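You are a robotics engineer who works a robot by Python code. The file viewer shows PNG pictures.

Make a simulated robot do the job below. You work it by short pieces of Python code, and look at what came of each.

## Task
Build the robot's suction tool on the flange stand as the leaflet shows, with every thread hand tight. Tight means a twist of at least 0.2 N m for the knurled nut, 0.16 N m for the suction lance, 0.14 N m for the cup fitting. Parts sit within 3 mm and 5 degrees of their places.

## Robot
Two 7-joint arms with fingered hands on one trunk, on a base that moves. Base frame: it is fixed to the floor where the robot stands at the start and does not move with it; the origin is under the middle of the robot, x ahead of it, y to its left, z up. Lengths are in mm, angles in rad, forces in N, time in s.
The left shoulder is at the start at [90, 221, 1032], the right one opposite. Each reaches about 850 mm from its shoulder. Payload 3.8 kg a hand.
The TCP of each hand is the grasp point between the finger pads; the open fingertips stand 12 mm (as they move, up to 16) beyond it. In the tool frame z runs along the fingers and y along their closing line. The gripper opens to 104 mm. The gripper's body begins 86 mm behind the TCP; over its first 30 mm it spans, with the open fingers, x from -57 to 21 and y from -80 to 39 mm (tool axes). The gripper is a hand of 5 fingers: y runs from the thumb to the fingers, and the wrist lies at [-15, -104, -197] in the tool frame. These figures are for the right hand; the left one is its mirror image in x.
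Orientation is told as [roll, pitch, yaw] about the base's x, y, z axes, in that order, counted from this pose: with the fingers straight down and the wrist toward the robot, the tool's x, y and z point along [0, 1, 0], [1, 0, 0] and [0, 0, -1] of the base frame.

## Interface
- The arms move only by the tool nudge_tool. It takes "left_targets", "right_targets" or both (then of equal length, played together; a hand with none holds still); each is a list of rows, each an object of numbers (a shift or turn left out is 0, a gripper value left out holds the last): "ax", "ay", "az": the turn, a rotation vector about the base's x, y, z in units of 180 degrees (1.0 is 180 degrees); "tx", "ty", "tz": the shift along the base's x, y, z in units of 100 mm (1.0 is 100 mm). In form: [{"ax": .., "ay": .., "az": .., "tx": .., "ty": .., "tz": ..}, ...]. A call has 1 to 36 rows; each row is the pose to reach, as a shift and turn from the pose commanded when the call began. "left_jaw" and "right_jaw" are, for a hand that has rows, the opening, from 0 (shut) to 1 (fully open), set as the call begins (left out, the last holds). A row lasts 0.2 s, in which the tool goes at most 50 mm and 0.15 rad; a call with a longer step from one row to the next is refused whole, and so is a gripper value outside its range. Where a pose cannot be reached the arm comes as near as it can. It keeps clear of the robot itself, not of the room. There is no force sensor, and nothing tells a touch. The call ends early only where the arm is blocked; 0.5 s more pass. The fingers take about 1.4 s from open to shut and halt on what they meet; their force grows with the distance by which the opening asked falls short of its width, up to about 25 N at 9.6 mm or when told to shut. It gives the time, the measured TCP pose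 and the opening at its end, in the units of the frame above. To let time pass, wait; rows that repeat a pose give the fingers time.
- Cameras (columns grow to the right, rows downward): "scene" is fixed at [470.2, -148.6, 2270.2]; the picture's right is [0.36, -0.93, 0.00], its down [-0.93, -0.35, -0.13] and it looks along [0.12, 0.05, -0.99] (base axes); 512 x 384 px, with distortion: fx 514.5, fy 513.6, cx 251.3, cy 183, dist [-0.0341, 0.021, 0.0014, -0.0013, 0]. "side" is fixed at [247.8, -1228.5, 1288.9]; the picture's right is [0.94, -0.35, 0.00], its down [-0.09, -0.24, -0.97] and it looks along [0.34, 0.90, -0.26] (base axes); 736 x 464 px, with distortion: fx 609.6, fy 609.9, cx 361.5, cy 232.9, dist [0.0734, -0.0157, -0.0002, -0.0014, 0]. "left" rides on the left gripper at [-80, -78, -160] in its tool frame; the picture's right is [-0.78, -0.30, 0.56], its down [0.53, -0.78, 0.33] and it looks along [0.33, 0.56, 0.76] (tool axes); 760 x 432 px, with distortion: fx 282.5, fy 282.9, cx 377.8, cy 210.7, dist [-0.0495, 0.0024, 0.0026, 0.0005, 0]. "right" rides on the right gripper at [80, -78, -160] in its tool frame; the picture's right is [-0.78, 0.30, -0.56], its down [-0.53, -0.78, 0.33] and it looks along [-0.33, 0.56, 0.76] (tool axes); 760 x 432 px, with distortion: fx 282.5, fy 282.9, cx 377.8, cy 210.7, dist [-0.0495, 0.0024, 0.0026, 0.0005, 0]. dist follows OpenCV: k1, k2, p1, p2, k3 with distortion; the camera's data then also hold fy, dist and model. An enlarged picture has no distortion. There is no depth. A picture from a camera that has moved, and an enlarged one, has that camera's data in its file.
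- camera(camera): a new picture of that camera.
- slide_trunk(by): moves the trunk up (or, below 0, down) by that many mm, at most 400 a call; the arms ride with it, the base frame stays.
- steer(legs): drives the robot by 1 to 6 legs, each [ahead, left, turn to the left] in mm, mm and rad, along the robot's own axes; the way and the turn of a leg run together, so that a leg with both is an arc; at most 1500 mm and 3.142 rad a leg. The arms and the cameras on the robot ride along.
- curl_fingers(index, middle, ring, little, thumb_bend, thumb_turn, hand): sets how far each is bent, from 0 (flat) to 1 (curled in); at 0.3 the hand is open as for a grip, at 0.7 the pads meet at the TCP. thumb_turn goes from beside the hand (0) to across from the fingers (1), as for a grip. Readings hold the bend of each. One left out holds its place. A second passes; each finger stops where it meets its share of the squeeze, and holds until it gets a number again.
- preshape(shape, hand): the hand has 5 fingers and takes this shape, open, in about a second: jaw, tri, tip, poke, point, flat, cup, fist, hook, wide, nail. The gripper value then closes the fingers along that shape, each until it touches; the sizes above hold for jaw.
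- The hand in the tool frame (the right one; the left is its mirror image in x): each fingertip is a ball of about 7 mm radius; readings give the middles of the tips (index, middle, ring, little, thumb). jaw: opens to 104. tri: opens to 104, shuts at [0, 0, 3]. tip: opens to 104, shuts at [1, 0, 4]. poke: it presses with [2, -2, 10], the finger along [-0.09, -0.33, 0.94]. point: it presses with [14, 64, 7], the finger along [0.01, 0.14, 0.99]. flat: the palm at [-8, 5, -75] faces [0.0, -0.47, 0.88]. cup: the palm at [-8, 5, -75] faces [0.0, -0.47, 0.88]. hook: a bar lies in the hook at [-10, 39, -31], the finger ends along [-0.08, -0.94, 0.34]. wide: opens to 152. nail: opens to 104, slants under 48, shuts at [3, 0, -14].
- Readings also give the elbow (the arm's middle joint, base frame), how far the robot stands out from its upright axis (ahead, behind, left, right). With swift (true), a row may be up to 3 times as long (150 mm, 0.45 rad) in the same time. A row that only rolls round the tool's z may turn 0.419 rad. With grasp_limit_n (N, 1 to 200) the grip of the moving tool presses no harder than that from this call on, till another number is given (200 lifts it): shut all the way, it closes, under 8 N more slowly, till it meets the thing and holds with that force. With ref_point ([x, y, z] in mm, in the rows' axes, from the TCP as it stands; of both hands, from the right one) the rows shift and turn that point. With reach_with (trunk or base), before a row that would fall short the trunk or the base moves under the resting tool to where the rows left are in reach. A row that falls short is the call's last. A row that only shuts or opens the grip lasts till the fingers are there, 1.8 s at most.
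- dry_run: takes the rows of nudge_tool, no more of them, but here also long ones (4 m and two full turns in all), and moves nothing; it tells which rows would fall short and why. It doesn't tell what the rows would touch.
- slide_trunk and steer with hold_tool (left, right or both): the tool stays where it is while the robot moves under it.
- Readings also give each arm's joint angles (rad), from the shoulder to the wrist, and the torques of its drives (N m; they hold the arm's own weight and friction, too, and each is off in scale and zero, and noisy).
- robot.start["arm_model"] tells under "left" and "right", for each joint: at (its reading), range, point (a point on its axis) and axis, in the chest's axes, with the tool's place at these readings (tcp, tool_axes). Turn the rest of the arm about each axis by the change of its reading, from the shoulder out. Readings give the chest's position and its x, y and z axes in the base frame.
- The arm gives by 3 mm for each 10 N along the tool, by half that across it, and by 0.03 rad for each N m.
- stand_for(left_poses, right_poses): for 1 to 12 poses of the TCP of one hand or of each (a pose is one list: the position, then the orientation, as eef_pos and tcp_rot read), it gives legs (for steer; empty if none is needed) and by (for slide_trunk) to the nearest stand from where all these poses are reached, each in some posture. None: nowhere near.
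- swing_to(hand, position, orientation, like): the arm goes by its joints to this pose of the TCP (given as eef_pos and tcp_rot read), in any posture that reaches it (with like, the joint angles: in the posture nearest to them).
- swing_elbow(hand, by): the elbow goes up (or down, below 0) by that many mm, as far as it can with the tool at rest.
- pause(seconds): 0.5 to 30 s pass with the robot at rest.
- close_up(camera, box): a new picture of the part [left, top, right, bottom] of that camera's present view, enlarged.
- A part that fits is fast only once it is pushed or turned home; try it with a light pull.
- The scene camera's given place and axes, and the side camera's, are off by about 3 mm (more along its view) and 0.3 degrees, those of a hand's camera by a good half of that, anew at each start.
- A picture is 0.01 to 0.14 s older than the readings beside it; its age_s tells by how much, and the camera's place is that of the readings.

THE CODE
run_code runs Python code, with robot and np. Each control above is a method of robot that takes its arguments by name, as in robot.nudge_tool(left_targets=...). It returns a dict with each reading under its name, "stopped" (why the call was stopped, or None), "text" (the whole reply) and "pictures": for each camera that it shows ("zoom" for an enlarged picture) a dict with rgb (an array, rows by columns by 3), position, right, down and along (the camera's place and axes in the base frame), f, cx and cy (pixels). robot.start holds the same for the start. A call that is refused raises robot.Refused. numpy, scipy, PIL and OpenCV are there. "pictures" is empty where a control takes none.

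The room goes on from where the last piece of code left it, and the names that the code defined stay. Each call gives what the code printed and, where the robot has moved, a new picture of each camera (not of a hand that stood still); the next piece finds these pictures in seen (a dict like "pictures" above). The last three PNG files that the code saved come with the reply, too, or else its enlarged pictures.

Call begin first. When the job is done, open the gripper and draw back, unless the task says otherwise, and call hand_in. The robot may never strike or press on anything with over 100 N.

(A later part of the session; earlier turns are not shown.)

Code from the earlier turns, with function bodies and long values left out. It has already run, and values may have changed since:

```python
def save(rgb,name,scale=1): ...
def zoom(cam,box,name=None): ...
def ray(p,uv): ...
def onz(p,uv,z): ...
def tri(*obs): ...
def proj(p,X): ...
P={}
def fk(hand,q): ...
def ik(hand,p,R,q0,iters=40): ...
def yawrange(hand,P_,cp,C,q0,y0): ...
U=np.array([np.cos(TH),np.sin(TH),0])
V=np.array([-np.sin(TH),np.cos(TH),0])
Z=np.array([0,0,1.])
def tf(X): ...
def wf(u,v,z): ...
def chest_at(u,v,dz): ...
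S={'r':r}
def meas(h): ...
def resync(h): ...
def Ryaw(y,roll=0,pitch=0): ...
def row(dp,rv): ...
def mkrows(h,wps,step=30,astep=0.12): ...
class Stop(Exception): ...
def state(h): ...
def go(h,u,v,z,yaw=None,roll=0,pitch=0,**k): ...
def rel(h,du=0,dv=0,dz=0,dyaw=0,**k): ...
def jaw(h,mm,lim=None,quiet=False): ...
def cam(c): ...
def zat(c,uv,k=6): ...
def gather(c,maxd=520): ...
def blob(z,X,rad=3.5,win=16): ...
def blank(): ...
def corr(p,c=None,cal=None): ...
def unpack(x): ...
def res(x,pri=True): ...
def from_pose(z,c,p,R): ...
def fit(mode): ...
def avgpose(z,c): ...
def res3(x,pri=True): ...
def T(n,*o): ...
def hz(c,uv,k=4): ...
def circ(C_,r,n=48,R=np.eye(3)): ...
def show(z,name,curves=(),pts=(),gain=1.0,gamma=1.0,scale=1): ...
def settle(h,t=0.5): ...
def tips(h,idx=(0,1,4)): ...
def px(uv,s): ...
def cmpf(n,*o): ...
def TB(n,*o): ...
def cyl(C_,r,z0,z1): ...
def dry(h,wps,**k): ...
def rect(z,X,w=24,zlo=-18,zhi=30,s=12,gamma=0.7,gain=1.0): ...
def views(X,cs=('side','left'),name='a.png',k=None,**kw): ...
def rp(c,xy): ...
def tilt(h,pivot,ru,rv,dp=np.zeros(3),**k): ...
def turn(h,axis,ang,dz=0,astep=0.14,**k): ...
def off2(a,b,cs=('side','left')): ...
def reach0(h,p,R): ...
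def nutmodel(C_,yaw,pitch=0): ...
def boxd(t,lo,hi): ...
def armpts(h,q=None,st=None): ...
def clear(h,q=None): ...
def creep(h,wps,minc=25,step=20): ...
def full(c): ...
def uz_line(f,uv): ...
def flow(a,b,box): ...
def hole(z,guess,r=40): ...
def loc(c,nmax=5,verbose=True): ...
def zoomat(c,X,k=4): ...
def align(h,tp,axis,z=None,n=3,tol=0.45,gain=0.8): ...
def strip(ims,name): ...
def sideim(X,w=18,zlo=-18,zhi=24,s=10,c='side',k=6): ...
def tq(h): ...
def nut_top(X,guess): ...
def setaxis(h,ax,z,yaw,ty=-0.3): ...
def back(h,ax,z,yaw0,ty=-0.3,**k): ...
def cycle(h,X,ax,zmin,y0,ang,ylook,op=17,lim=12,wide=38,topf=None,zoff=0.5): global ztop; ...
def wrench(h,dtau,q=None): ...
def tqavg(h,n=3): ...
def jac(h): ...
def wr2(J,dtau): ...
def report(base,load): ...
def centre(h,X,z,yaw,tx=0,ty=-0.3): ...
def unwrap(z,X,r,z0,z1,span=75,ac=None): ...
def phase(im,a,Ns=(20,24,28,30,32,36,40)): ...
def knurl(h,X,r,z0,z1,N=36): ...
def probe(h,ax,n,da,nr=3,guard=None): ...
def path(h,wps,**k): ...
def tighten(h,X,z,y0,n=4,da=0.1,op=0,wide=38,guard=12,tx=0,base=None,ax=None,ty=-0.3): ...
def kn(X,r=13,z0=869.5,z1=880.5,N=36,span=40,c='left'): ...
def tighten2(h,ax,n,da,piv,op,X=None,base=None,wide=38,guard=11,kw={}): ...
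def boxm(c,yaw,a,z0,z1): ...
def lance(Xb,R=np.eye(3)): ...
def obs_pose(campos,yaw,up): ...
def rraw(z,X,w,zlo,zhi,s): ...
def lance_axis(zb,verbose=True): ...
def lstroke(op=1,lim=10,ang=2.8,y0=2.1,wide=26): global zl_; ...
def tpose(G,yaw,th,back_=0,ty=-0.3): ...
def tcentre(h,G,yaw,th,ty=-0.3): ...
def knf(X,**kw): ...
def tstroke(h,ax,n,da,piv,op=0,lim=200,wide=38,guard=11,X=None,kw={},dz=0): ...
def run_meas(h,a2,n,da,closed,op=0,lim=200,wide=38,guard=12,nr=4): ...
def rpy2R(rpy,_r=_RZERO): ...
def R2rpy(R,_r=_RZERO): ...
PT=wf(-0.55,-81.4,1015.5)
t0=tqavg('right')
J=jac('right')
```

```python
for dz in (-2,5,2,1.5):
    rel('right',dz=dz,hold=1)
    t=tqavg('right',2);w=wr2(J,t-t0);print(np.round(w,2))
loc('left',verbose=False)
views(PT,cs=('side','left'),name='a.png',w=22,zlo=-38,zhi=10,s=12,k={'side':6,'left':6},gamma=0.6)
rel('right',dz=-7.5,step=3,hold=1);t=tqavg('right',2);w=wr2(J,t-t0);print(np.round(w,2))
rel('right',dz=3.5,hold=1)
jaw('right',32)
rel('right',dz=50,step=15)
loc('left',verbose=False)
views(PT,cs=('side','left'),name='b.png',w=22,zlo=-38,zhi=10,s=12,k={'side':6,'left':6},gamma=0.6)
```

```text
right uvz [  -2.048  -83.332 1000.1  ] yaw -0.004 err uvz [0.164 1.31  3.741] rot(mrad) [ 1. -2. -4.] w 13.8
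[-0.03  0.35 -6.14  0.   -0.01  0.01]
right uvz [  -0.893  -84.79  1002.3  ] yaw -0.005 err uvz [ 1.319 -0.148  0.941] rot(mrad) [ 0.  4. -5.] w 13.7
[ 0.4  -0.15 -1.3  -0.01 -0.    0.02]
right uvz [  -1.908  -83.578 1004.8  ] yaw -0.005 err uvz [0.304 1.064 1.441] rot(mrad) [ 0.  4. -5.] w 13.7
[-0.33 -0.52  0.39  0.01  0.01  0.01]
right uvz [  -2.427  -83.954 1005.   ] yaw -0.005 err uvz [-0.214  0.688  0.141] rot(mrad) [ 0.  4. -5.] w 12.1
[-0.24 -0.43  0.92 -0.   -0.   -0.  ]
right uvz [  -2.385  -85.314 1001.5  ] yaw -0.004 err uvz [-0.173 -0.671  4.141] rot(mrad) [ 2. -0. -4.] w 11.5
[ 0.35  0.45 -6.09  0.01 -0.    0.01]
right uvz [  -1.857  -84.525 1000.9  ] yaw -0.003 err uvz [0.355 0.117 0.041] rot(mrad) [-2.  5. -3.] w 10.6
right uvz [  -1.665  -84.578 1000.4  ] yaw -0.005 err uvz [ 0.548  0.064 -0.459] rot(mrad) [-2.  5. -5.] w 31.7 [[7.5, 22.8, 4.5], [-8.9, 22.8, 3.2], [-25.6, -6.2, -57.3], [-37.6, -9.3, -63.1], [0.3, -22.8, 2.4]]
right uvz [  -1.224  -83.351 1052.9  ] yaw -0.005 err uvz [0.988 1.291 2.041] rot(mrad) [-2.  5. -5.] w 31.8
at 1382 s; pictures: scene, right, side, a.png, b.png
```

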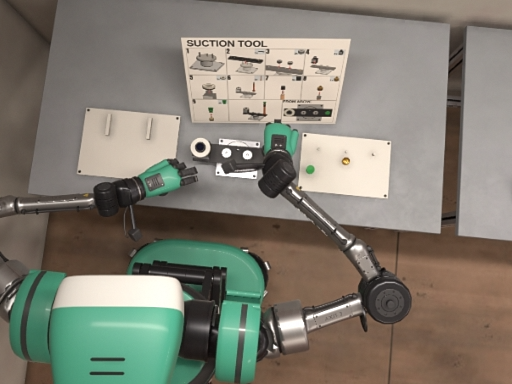

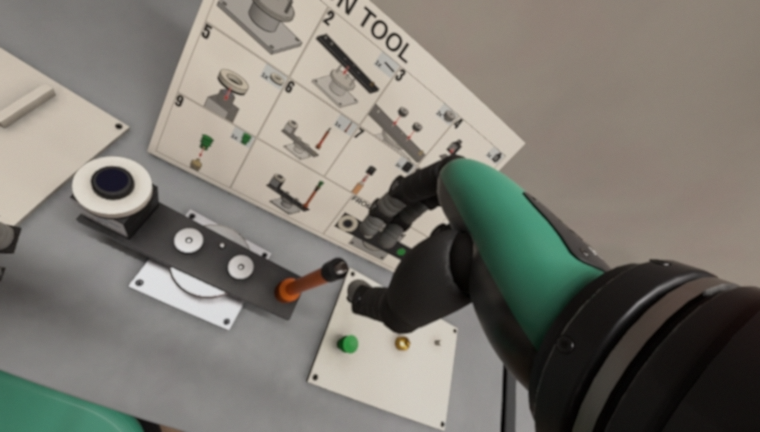

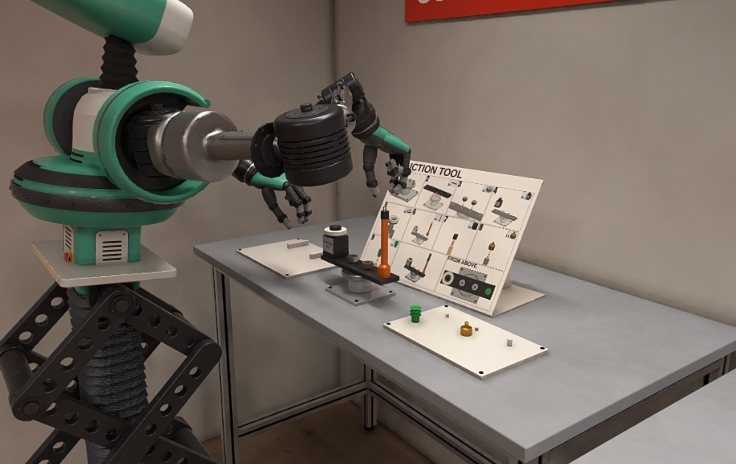

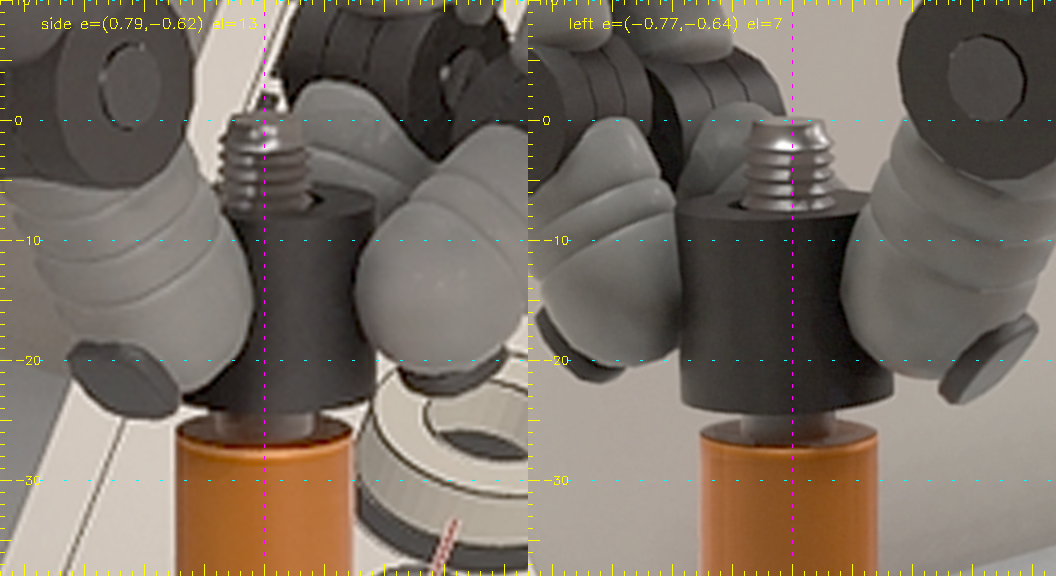

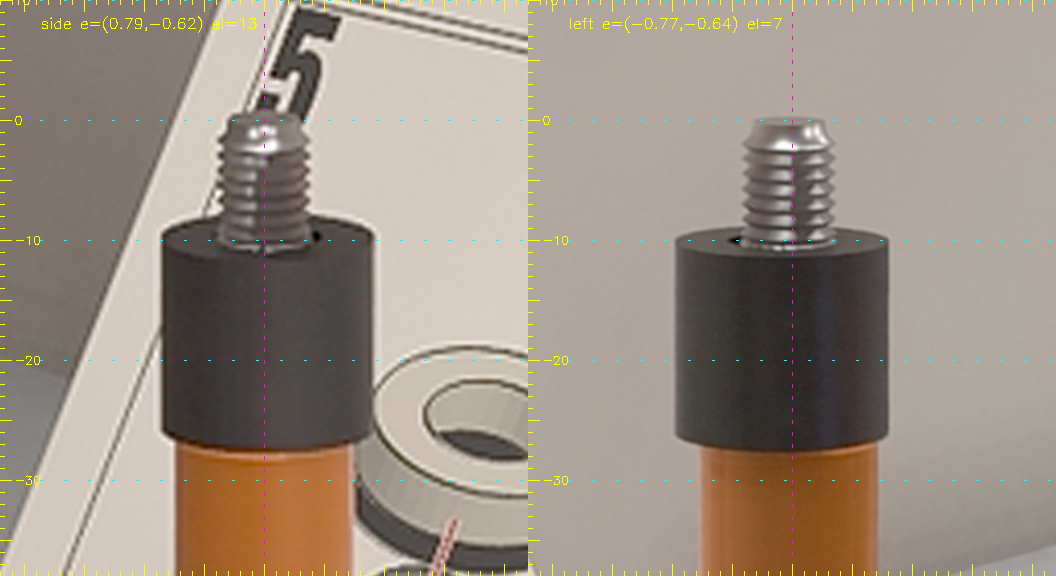

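```python
FT=P['fit_top'].copy();print(tf(FT))
path('right',[(wf(10,-200,1040),Ryaw(0.3)),(wf(20,-304,930),Ryaw(1.2)),(wf(20,-304,875),Ryaw(1.2))],step=25,jaw=32/104,hold=1)
print(S['r']['right_joint angles'],clear('right'))
hp=loc('right')
def fitm(X): return cyl(X,11.5,X[2]-24.6,X[2]-13)+cyl(X,3.5,X[2]-10,X[2])
zs=z=zoomat('side',FT,6);show(z,'a.png',curves=fitm(FT),scale=1.5,gamma=0.8)
zr=z=zoomat('right',FT,5);show(z,'b.png',curves=fitm(FT),scale=1.5,gamma=0.8)
loc('left');zl=z=zoomat('left',FT,6);show(z,'c.png',curves=fitm(FT),scale=1.5,gamma=0.8)
```

```text
[  20.091 -303.436  832.566]
right uvz [  19.215 -303.93   875.6  ] yaw 1.200 err uvz [-0.785  0.07   0.6  ] rot(mrad) [-5.  2.  0.] w 31.8
[1.491, 1.253, -1.614, 1.14, 2.271, -1.232, -1.51] sh [-434.  -71. 1173.] el [-318. -339. 1148.] wr [  -4. -406. 1074.] {'upper': 326, 'elbow': 306, 'fore': 234, 'wrist': 219, 'hand': 26, 'cam': 206}
loc right ['rNL', 'rFL', 'sNR', 'sFR'] rms 0.03 tcp [  19.836 -302.989  875.326] vs cmd [-0.164  1.011  0.326]
loc left ['sNL', 'sNR', 'lFR', 'rNL', 'rNR'] rms 0.02 tcp [-93.794 126.5   958.52 ] vs cmd [-0.953  1.109 -0.159]
at 1386 s; pictures: scene, right, side, a.png, b.png, c.png
```

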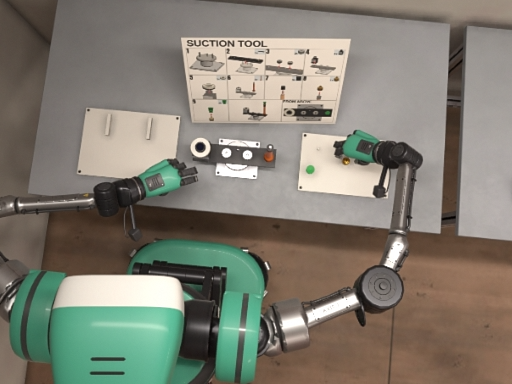

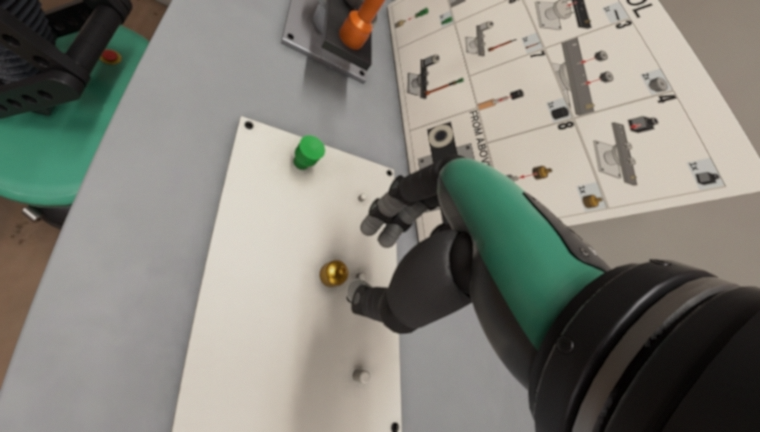

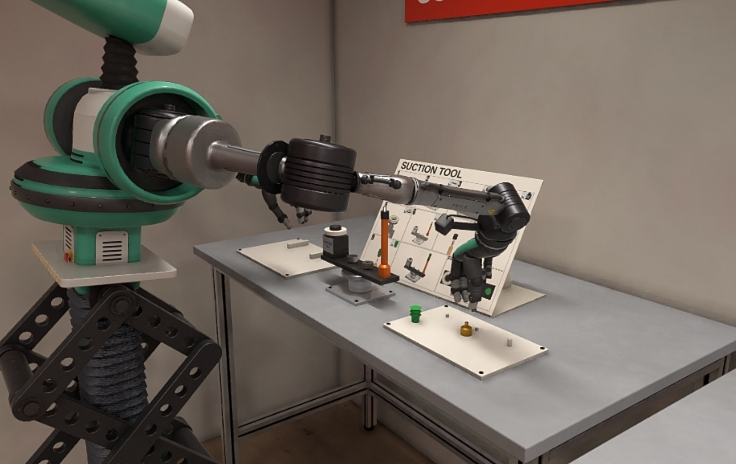

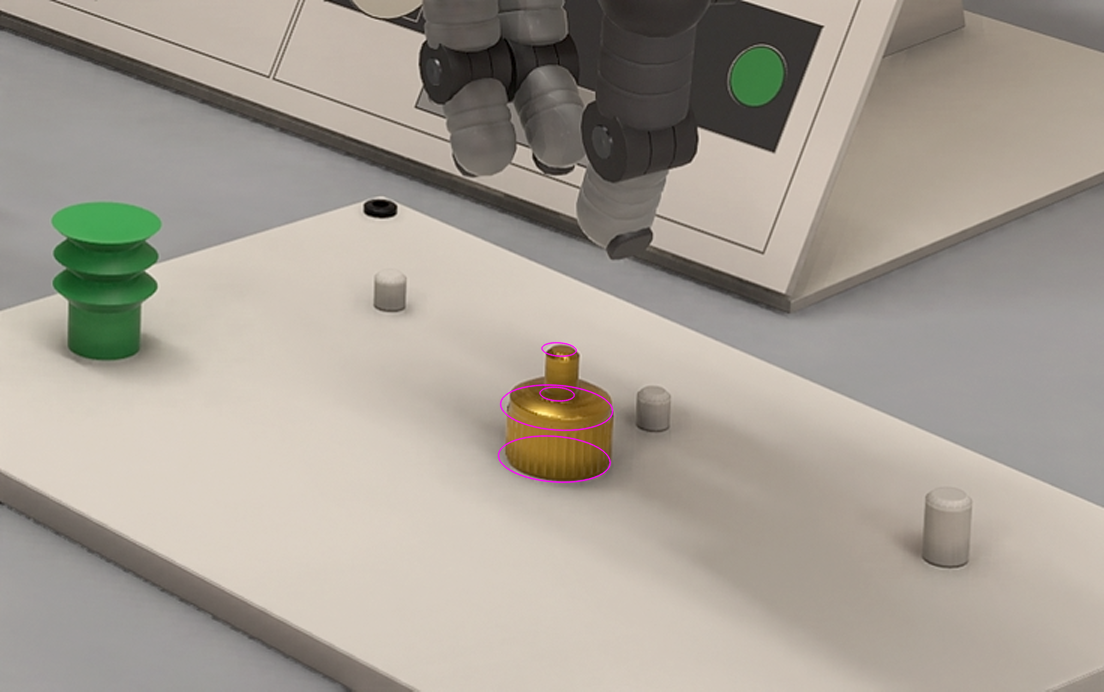

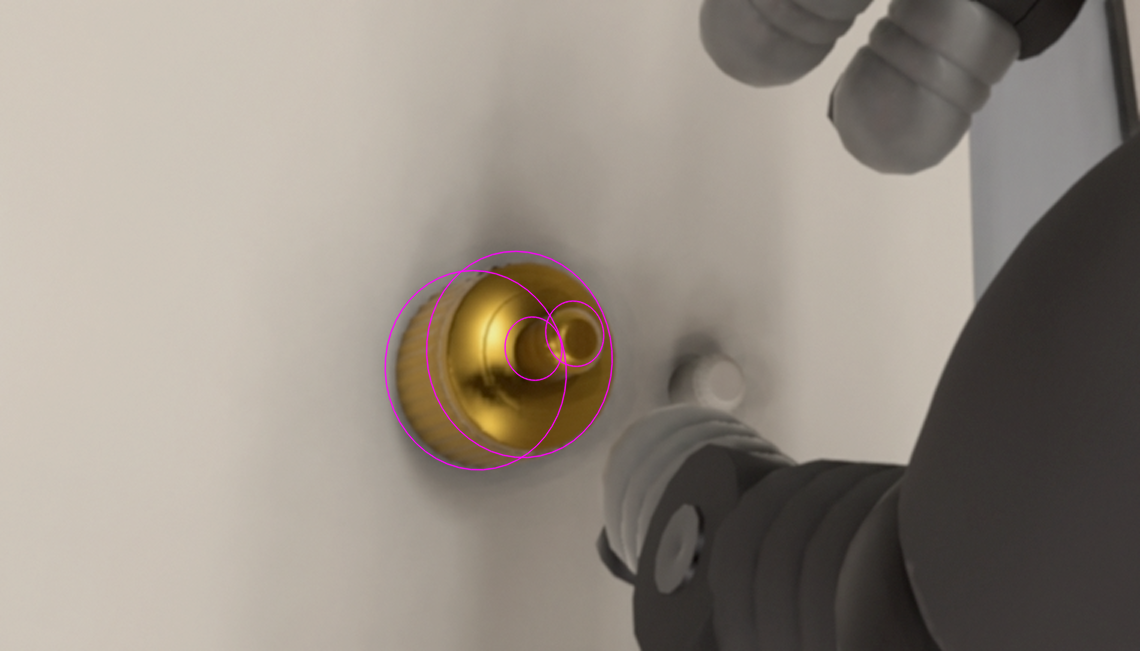

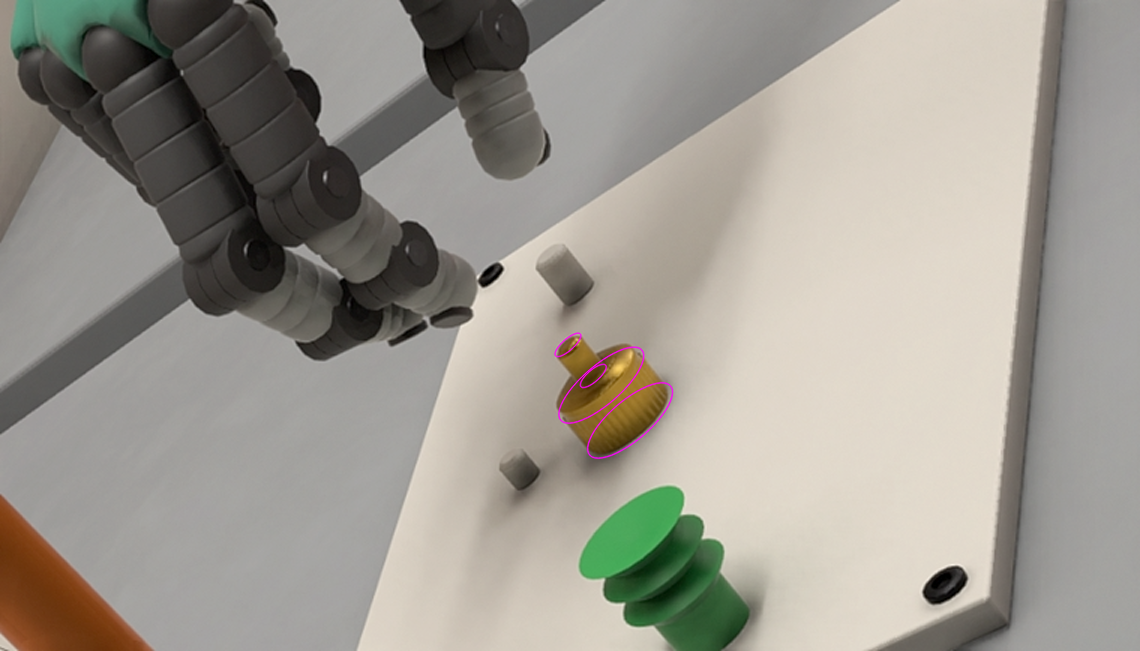

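```python
FT=wf(20.5,-304.0,832.6)
def fitm(X): return cyl(X,10.8,X[2]-24.6,X[2]-13)+cyl(X,3.5,X[2]-8.5,X[2]-1)
ax=centre('right',FT,848,1.2,ty=-0.3)
rel('right',dz=-26.5,step=8,hold=1)
ax=centre('right',FT,820.4,1.2,ty=-0.3);print(state('right'))
print([tf(t) for t in tips('right')])
z=zoomat('right',FT-12*Z,4);show(z,'a.png',curves=fitm(FT),scale=1.5,gamma=0.7)
jaw('right',10,lim=7);jaw('right',10)
hp0=loc('right');FTT=hp0[1].T@(FT-hp0[0]);print(FTT)
z=zoomat('right',FT-12*Z,4);show(z,'b.png',curves=fitm(FT),scale=1.5,gamma=0.7)
z=zoomat('side',FT,6);show(z,'c.png',curves=fitm(FT),scale=1.5,gamma=0.7)
```

```text
centred, left over [-0.02  -0.102 -0.173]
right uvz [  21.03  -304.117  821.1  ] yaw 1.200 err uvz [0.928 0.521 1.084] rot(mrad) [-5.  2.  0.] w 31.8
centred, left over [ 0.38  -0.424 -0.138]
right uvz [  20.563 -305.441  819.8  ] yaw 1.199 err uvz [ 1.255 -0.437  0.957] rot(mrad) [-5.  2. -1.] w 31.8
[array([  20.827, -281.635,  815.089]), array([  37.13 , -287.446,  816.486]), array([  11.998, -326.586,  817.514])]
right uvz [  20.018 -305.914  820.6  ] yaw 1.198 err uvz [ 0.71  -0.91   1.757] rot(mrad) [-8.  2. -2.] w 16.1 [[8.2, 15.7, 4.2], [-8.2, 15.3, 3.6], [-25.3, -7.1, -60.2], [-34.8, -7.8, -66.5], [-0.4, -15.1, 2.8]]
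right uvz [  20.045 -305.817  820.7  ] yaw 1.198 err uvz [ 0.737 -0.813  1.857] rot(mrad) [-8.  2. -2.] w 16.0 [[8.2, 15.7, 4.2], [-8.2, 15.3, 3.6], [-25.2, -7.6, -62.8], [-36.2, -7.7, -68.3], [-0.4, -15.1, 2.8]]
loc right ['rNL', 'rFL', 'sFR'] rms 0.04 tcp [  20.038 -304.497  820.359] vs cmd [0.73  0.507 1.517]
[ -0.256   0.548 -12.244]
at 1392 s; pictures: scene, right, side, a.png, b.png, c.png
```

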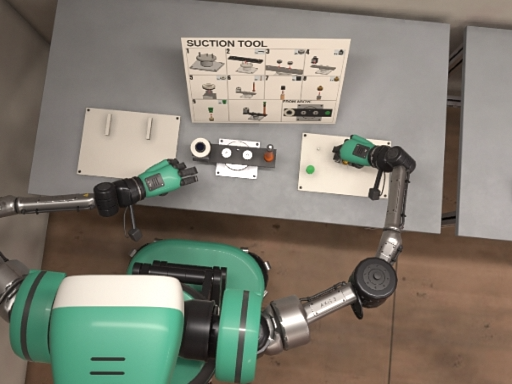

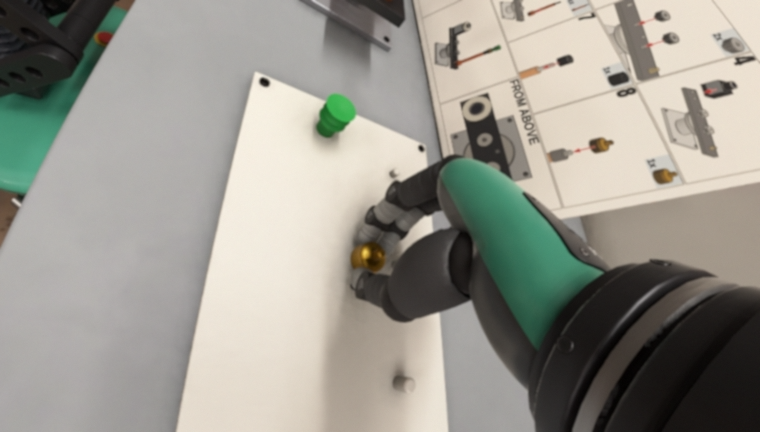

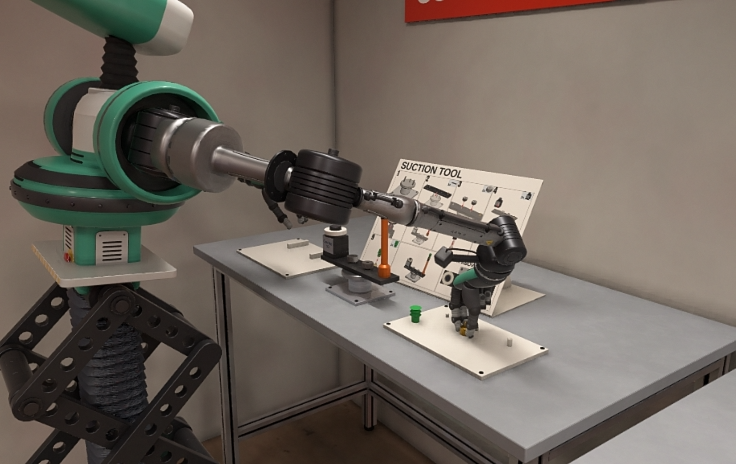

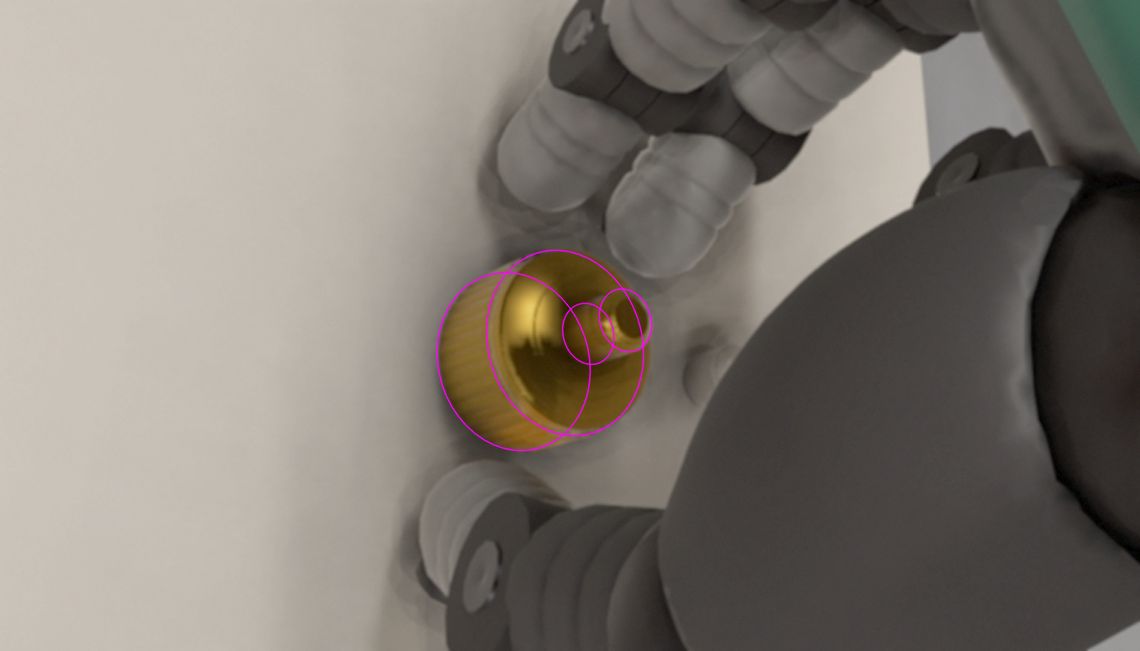

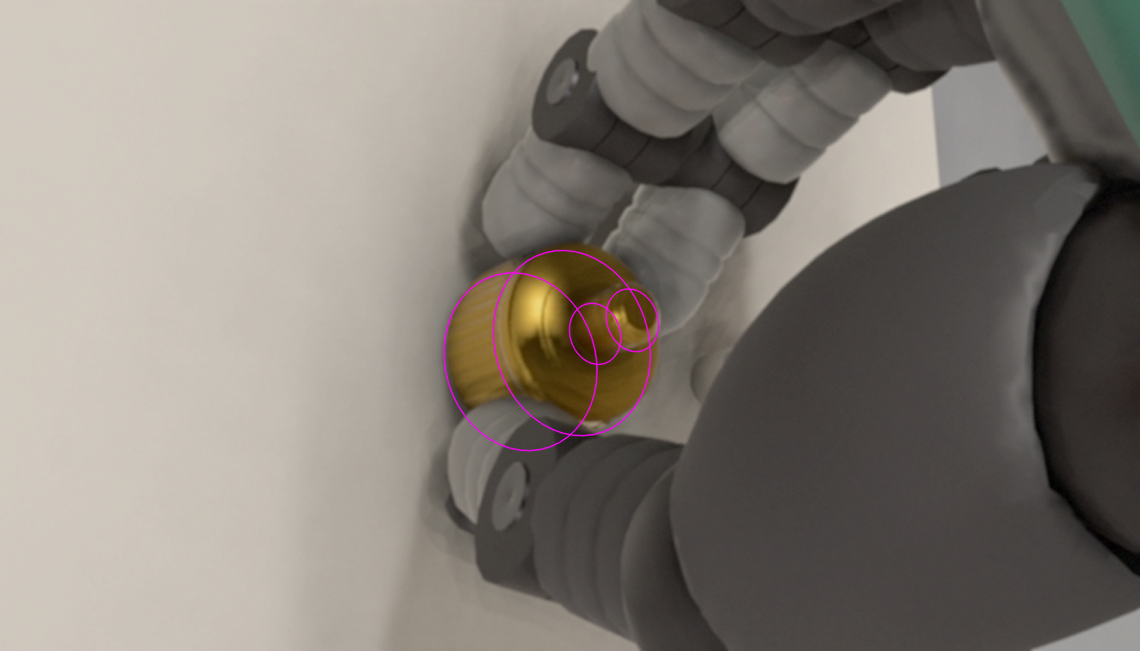

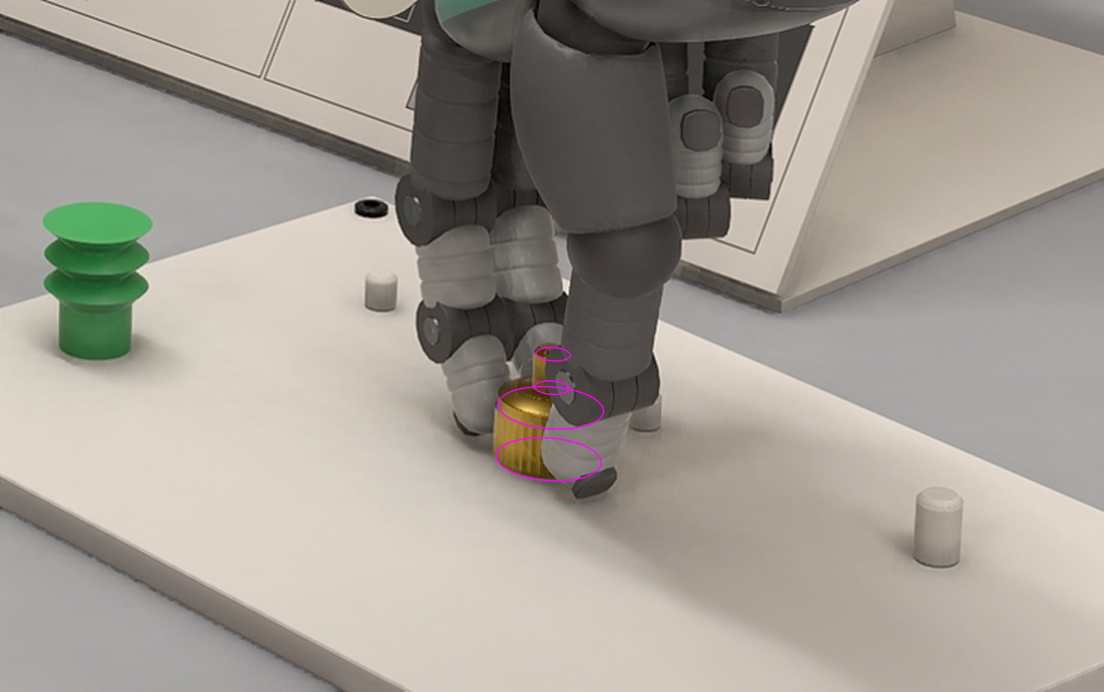

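```python
FTT=np.array([-0.5,1.2,-12.2])
rel('right',dz=13,step=4,hold=1)
S['r']=robot.pause(seconds=1.5)
hp=loc('right');Xf=hp[0]+hp[1]@FTT
z=zoomat('right',Xf-12*Z,4);show(z,'b.png',curves=fitm(Xf),scale=1.5,gamma=0.7)
z=zoomat('side',Xf,6);show(z,'c.png',curves=fitm(Xf),scale=1.5,gamma=0.7)
loc('left');z=zoomat('left',Xf,6);show(z,'a.png',curves=fitm(Xf),scale=1.5,gamma=0.8)
print(S['r']['right_fingertips'])
```

```text
right uvz [  20.544 -306.265  831.9  ] yaw 1.198 err uvz [ 1.236 -1.261  0.057] rot(mrad) [-5.  2. -2.] w 16.0
loc right ['rNL', 'rFL', 'sFR'] rms 0.03 tcp [  19.447 -305.142  832.441] vs cmd [ 0.14  -0.138  0.598]
loc left ['sNL', 'sNR', 'lFR', 'rNL', 'rNR'] rms 0.02 tcp [-93.733 126.568 958.464] vs cmd [-0.892  1.178 -0.215]
[[7.8, 14.9, 4.1], [-8.6, 14.3, 3.1], [-24.6, -4.5, -65.7], [-37.0, -6.0, -71.0], [-0.9, -15.3, 2.3]]
at 1395 s; pictures: scene, right, side, b.png, c.png, a.png
```

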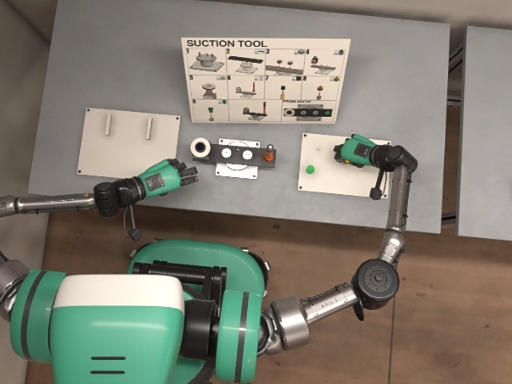

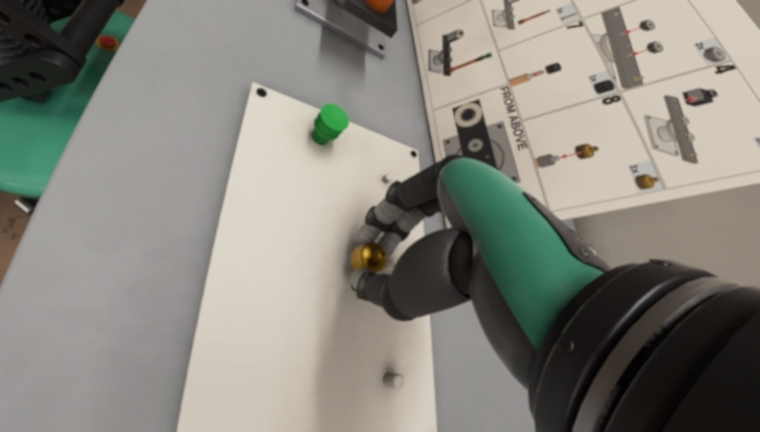

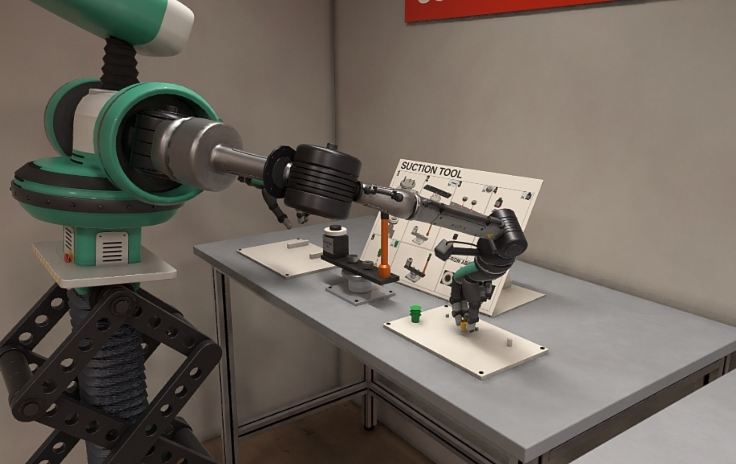

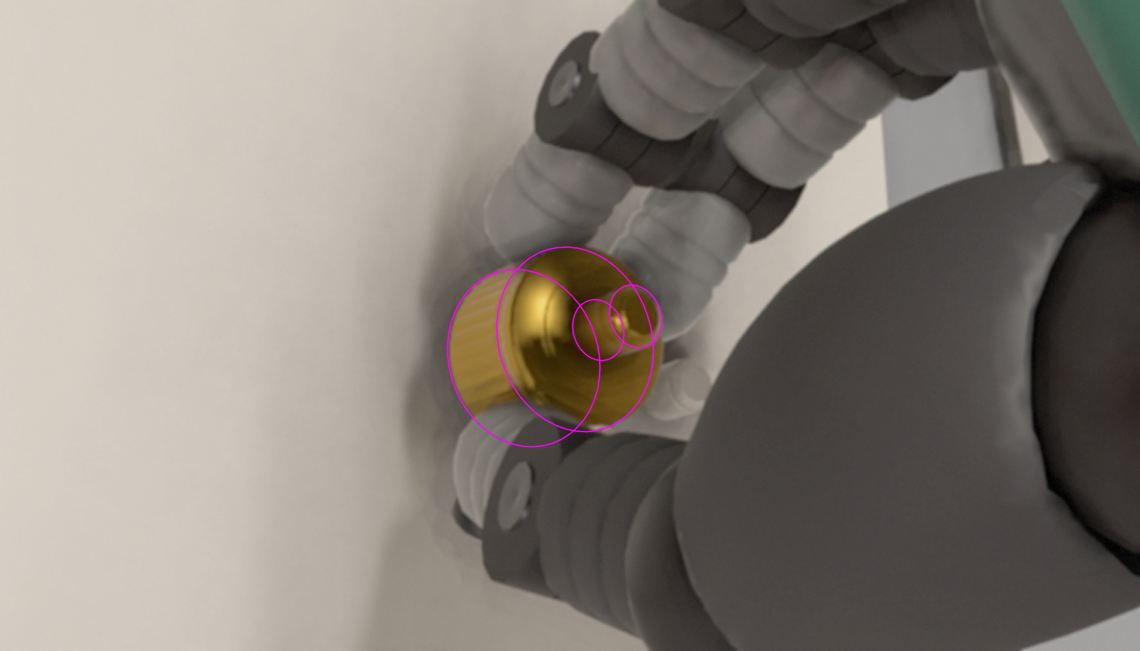

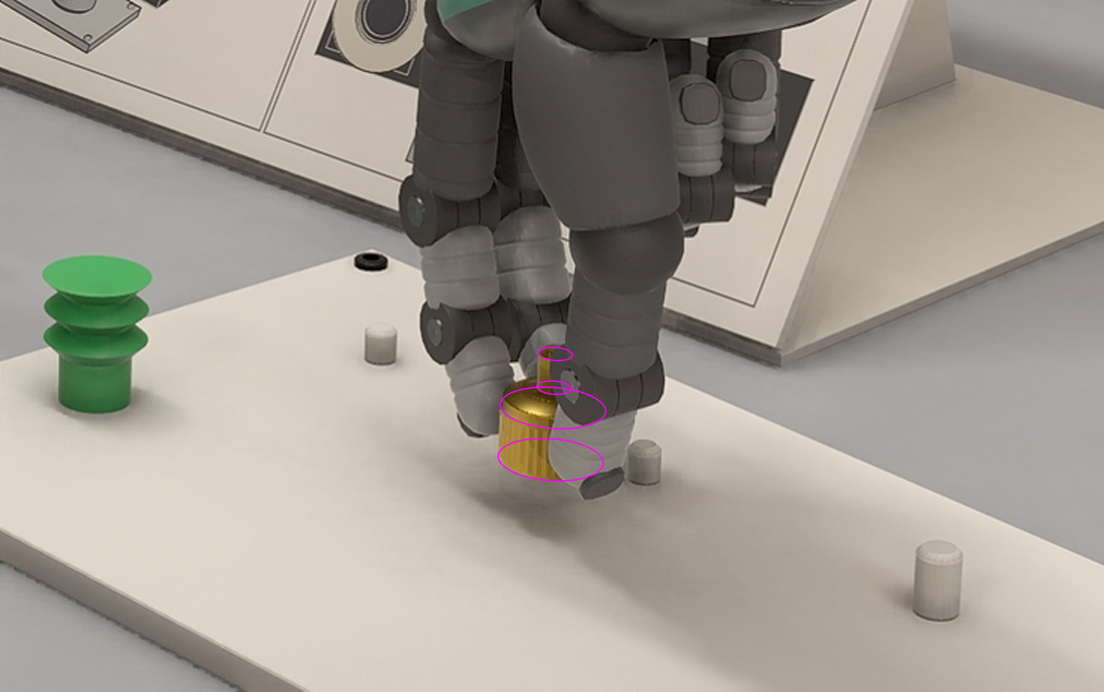

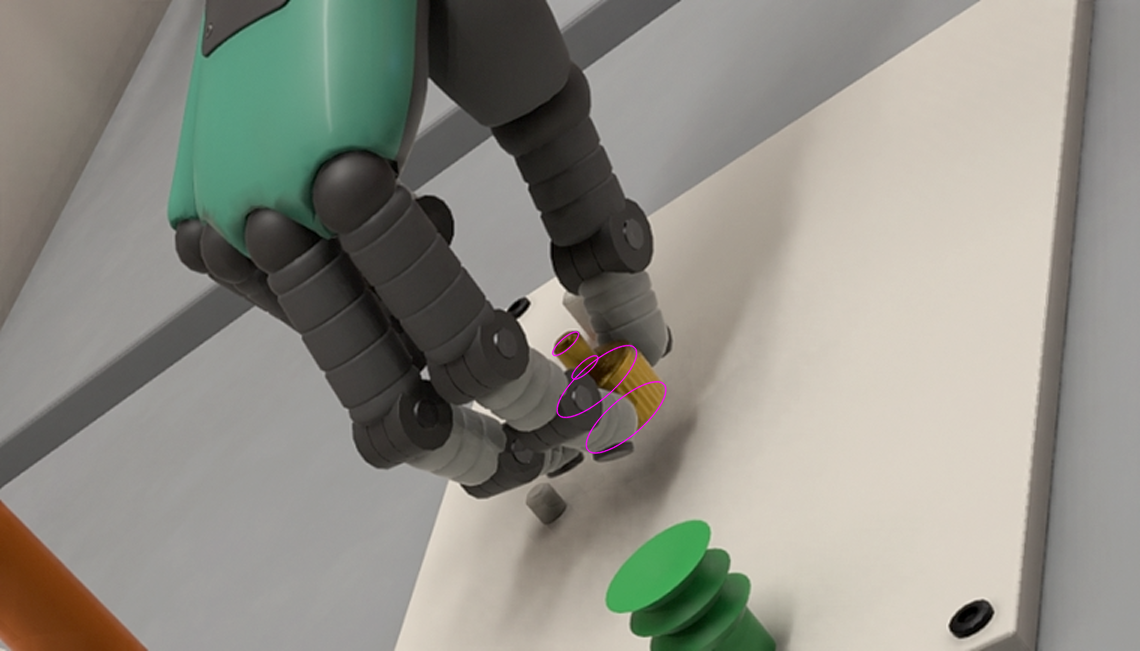

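```python
path('right',[(wf(19,-305,900),Ryaw(1.2)),(wf(15,-240,1010),Ryaw(0.5)),(wf(0,-150,1045),Ryaw(0.0))],step=15,astep=0.09)
print(S['r']['right_fingertips'])
p_=PT+(5+24.6)*Z-Ryaw(0)@FTT-1.0*V
path('right',[(p_+8*Z,Ryaw(0)),(p_,Ryaw(0))],step=12,hold=1)
X=align('right',FTT,PT,z=PT[2]+4+24.6,n=2)
loc('left',verbose=False)
views(PT,cs=('side','left'),name='a.png',w=22,zlo=-16,zhi=32,s=12,k={'side':6,'left':6},gamma=0.6)
hp=loc('right');Xf=hp[0]+hp[1]@FTT
z=zoomat('right',Xf-12*Z,4);show(z,'b.png',curves=fitm(Xf),scale=1.5,gamma=0.7)
print(S['r']['right_fingertips'],S['r']['right_joint angles'])
```

```text
right uvz [  -1.736 -149.059 1045.9  ] yaw -0.003 err uvz [-1.736  0.941  0.9  ] rot(mrad) [ 1.  5. -3.] w 15.9
[[7.8, 14.9, 4.1], [-8.6, 14.3, 3.1], [-24.6, -4.5, -65.7], [-37.0, -6.0, -71.0], [0.5, -13.9, 3.8]]
right uvz [  -0.335  -81.625 1033.4  ] yaw 0.000 err uvz [1.415 0.275 0.5  ] rot(mrad) [2. 6. 0.] w 15.1
part at [   1.019  -81.527 1045.69 ] off [ 1.569 -0.127]
part at [  -0.108  -81.29  1045.177] off [0.442 0.11 ]
loc right ['sNR', 'sNL', 'rNL', 'lFR'] rms 0.02 tcp [  -1.372  -80.765 1032.983] vs cmd [1.633 1.033 1.355]
[[7.8, 14.9, 4.1], [-7.5, 15.5, 3.7], [-24.6, -4.5, -65.7], [-37.0, -6.0, -71.0], [0.5, -13.9, 3.8]] [1.792, 1.276, -1.511, 2.203, 1.175, -1.304, 0.976]
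at 1402 s; pictures: scene, right, side, a.png, b.png
```

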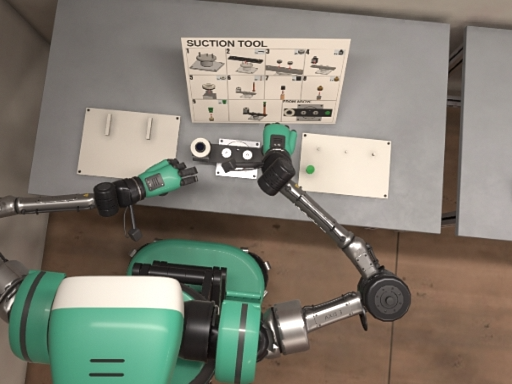

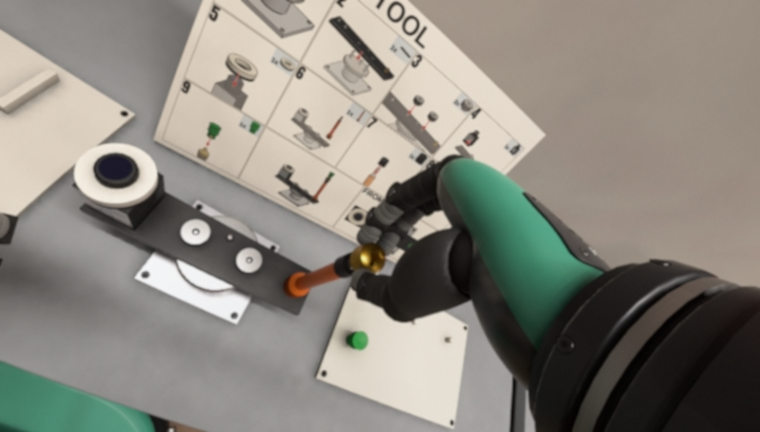

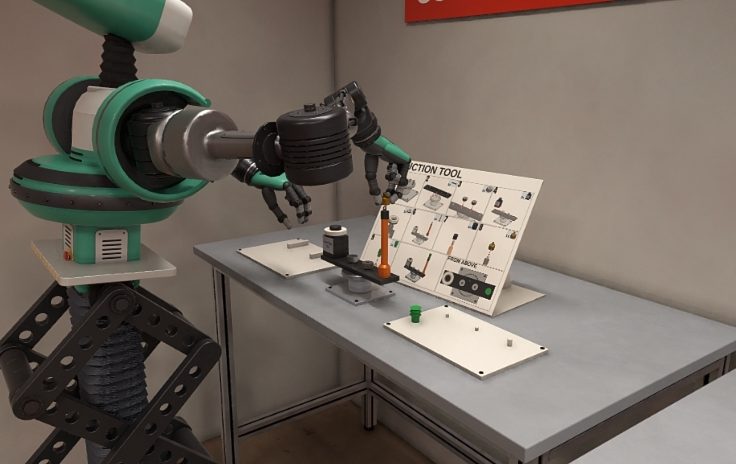

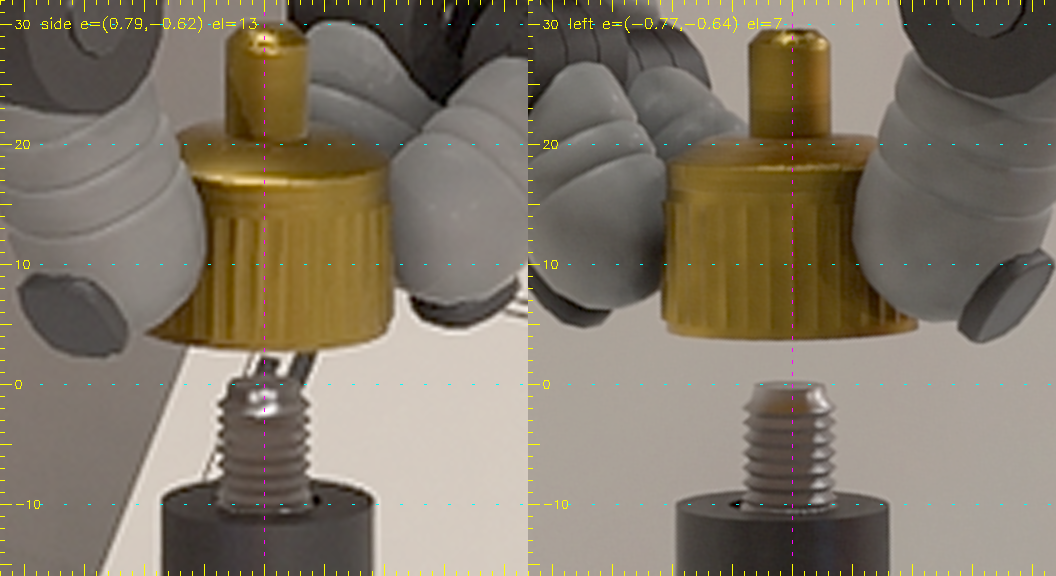

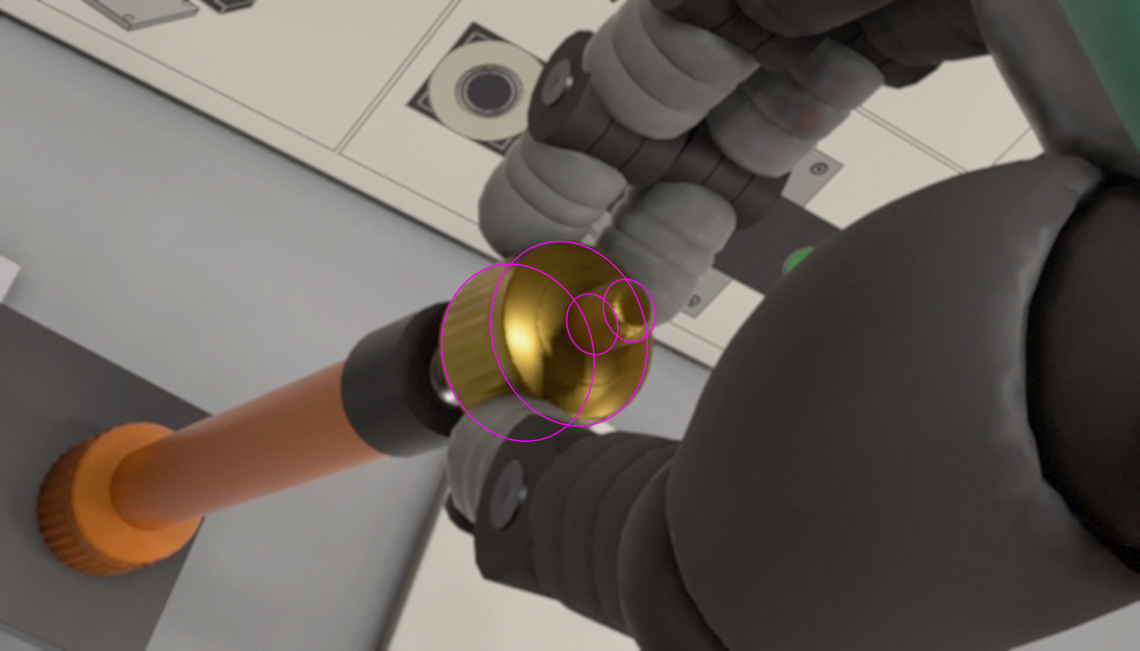

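```python
t0=tqavg('right');J=jac('right')
for dz in (-3,-3,-2,-2,-1.5,-1.5):
    rel('right',dz=dz,hold=1)
    t=tqavg('right',2);w=wr2(J,t-t0);print(np.round(w,2))
    if w[2]<-2.5: break
loc('left',verbose=False)
views(PT,cs=('side','left'),name='a.png',w=22,zlo=-22,zhi=26,s=12,k={'side':6,'left':6},gamma=0.6)
```

```text
right uvz [  -0.661  -82.054 1030.5  ] yaw 0.000 err uvz [ 2.344 -0.256  1.872] rot(mrad) [2. 6. 0.] w 14.9
[ 0.22  0.09 -0.29  0.01 -0.   -0.  ]
right uvz [  -0.817  -81.492 1027.1  ] yaw 0.000 err uvz [2.188 0.306 1.472] rot(mrad) [2. 6. 0.] w 14.9
[-0.02  0.03  0.06  0.01 -0.01 -0.01]
right uvz [  -1.337  -83.009 1024.6  ] yaw 0.000 err uvz [ 1.668 -1.21   0.972] rot(mrad) [2. 6. 0.] w 16.5
[-0.04  0.02 -0.43  0.   -0.   -0.02]
right uvz [  -0.562  -80.94  1023.2  ] yaw 0.000 err uvz [2.443 0.858 1.572] rot(mrad) [2. 6. 0.] w 16.4
[-0.15 -0.32 -0.15 -0.01 -0.01  0.  ]
right uvz [  -1.564  -82.324 1022.2  ] yaw 0.000 err uvz [ 1.441 -0.526  2.072] rot(mrad) [2. 4. 0.] w 15.4
[-1.32 -1.01 -1.87  0.01 -0.01  0.  ]
right uvz [  -1.046  -81.948 1021.1  ] yaw 0.001 err uvz [ 1.959 -0.15   2.472] rot(mrad) [2. 1. 1.] w 15.5
[-1.33 -0.51 -4.3   0.01  0.   -0.01]
at 1408 s; pictures: scene, right, side, a.png
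```

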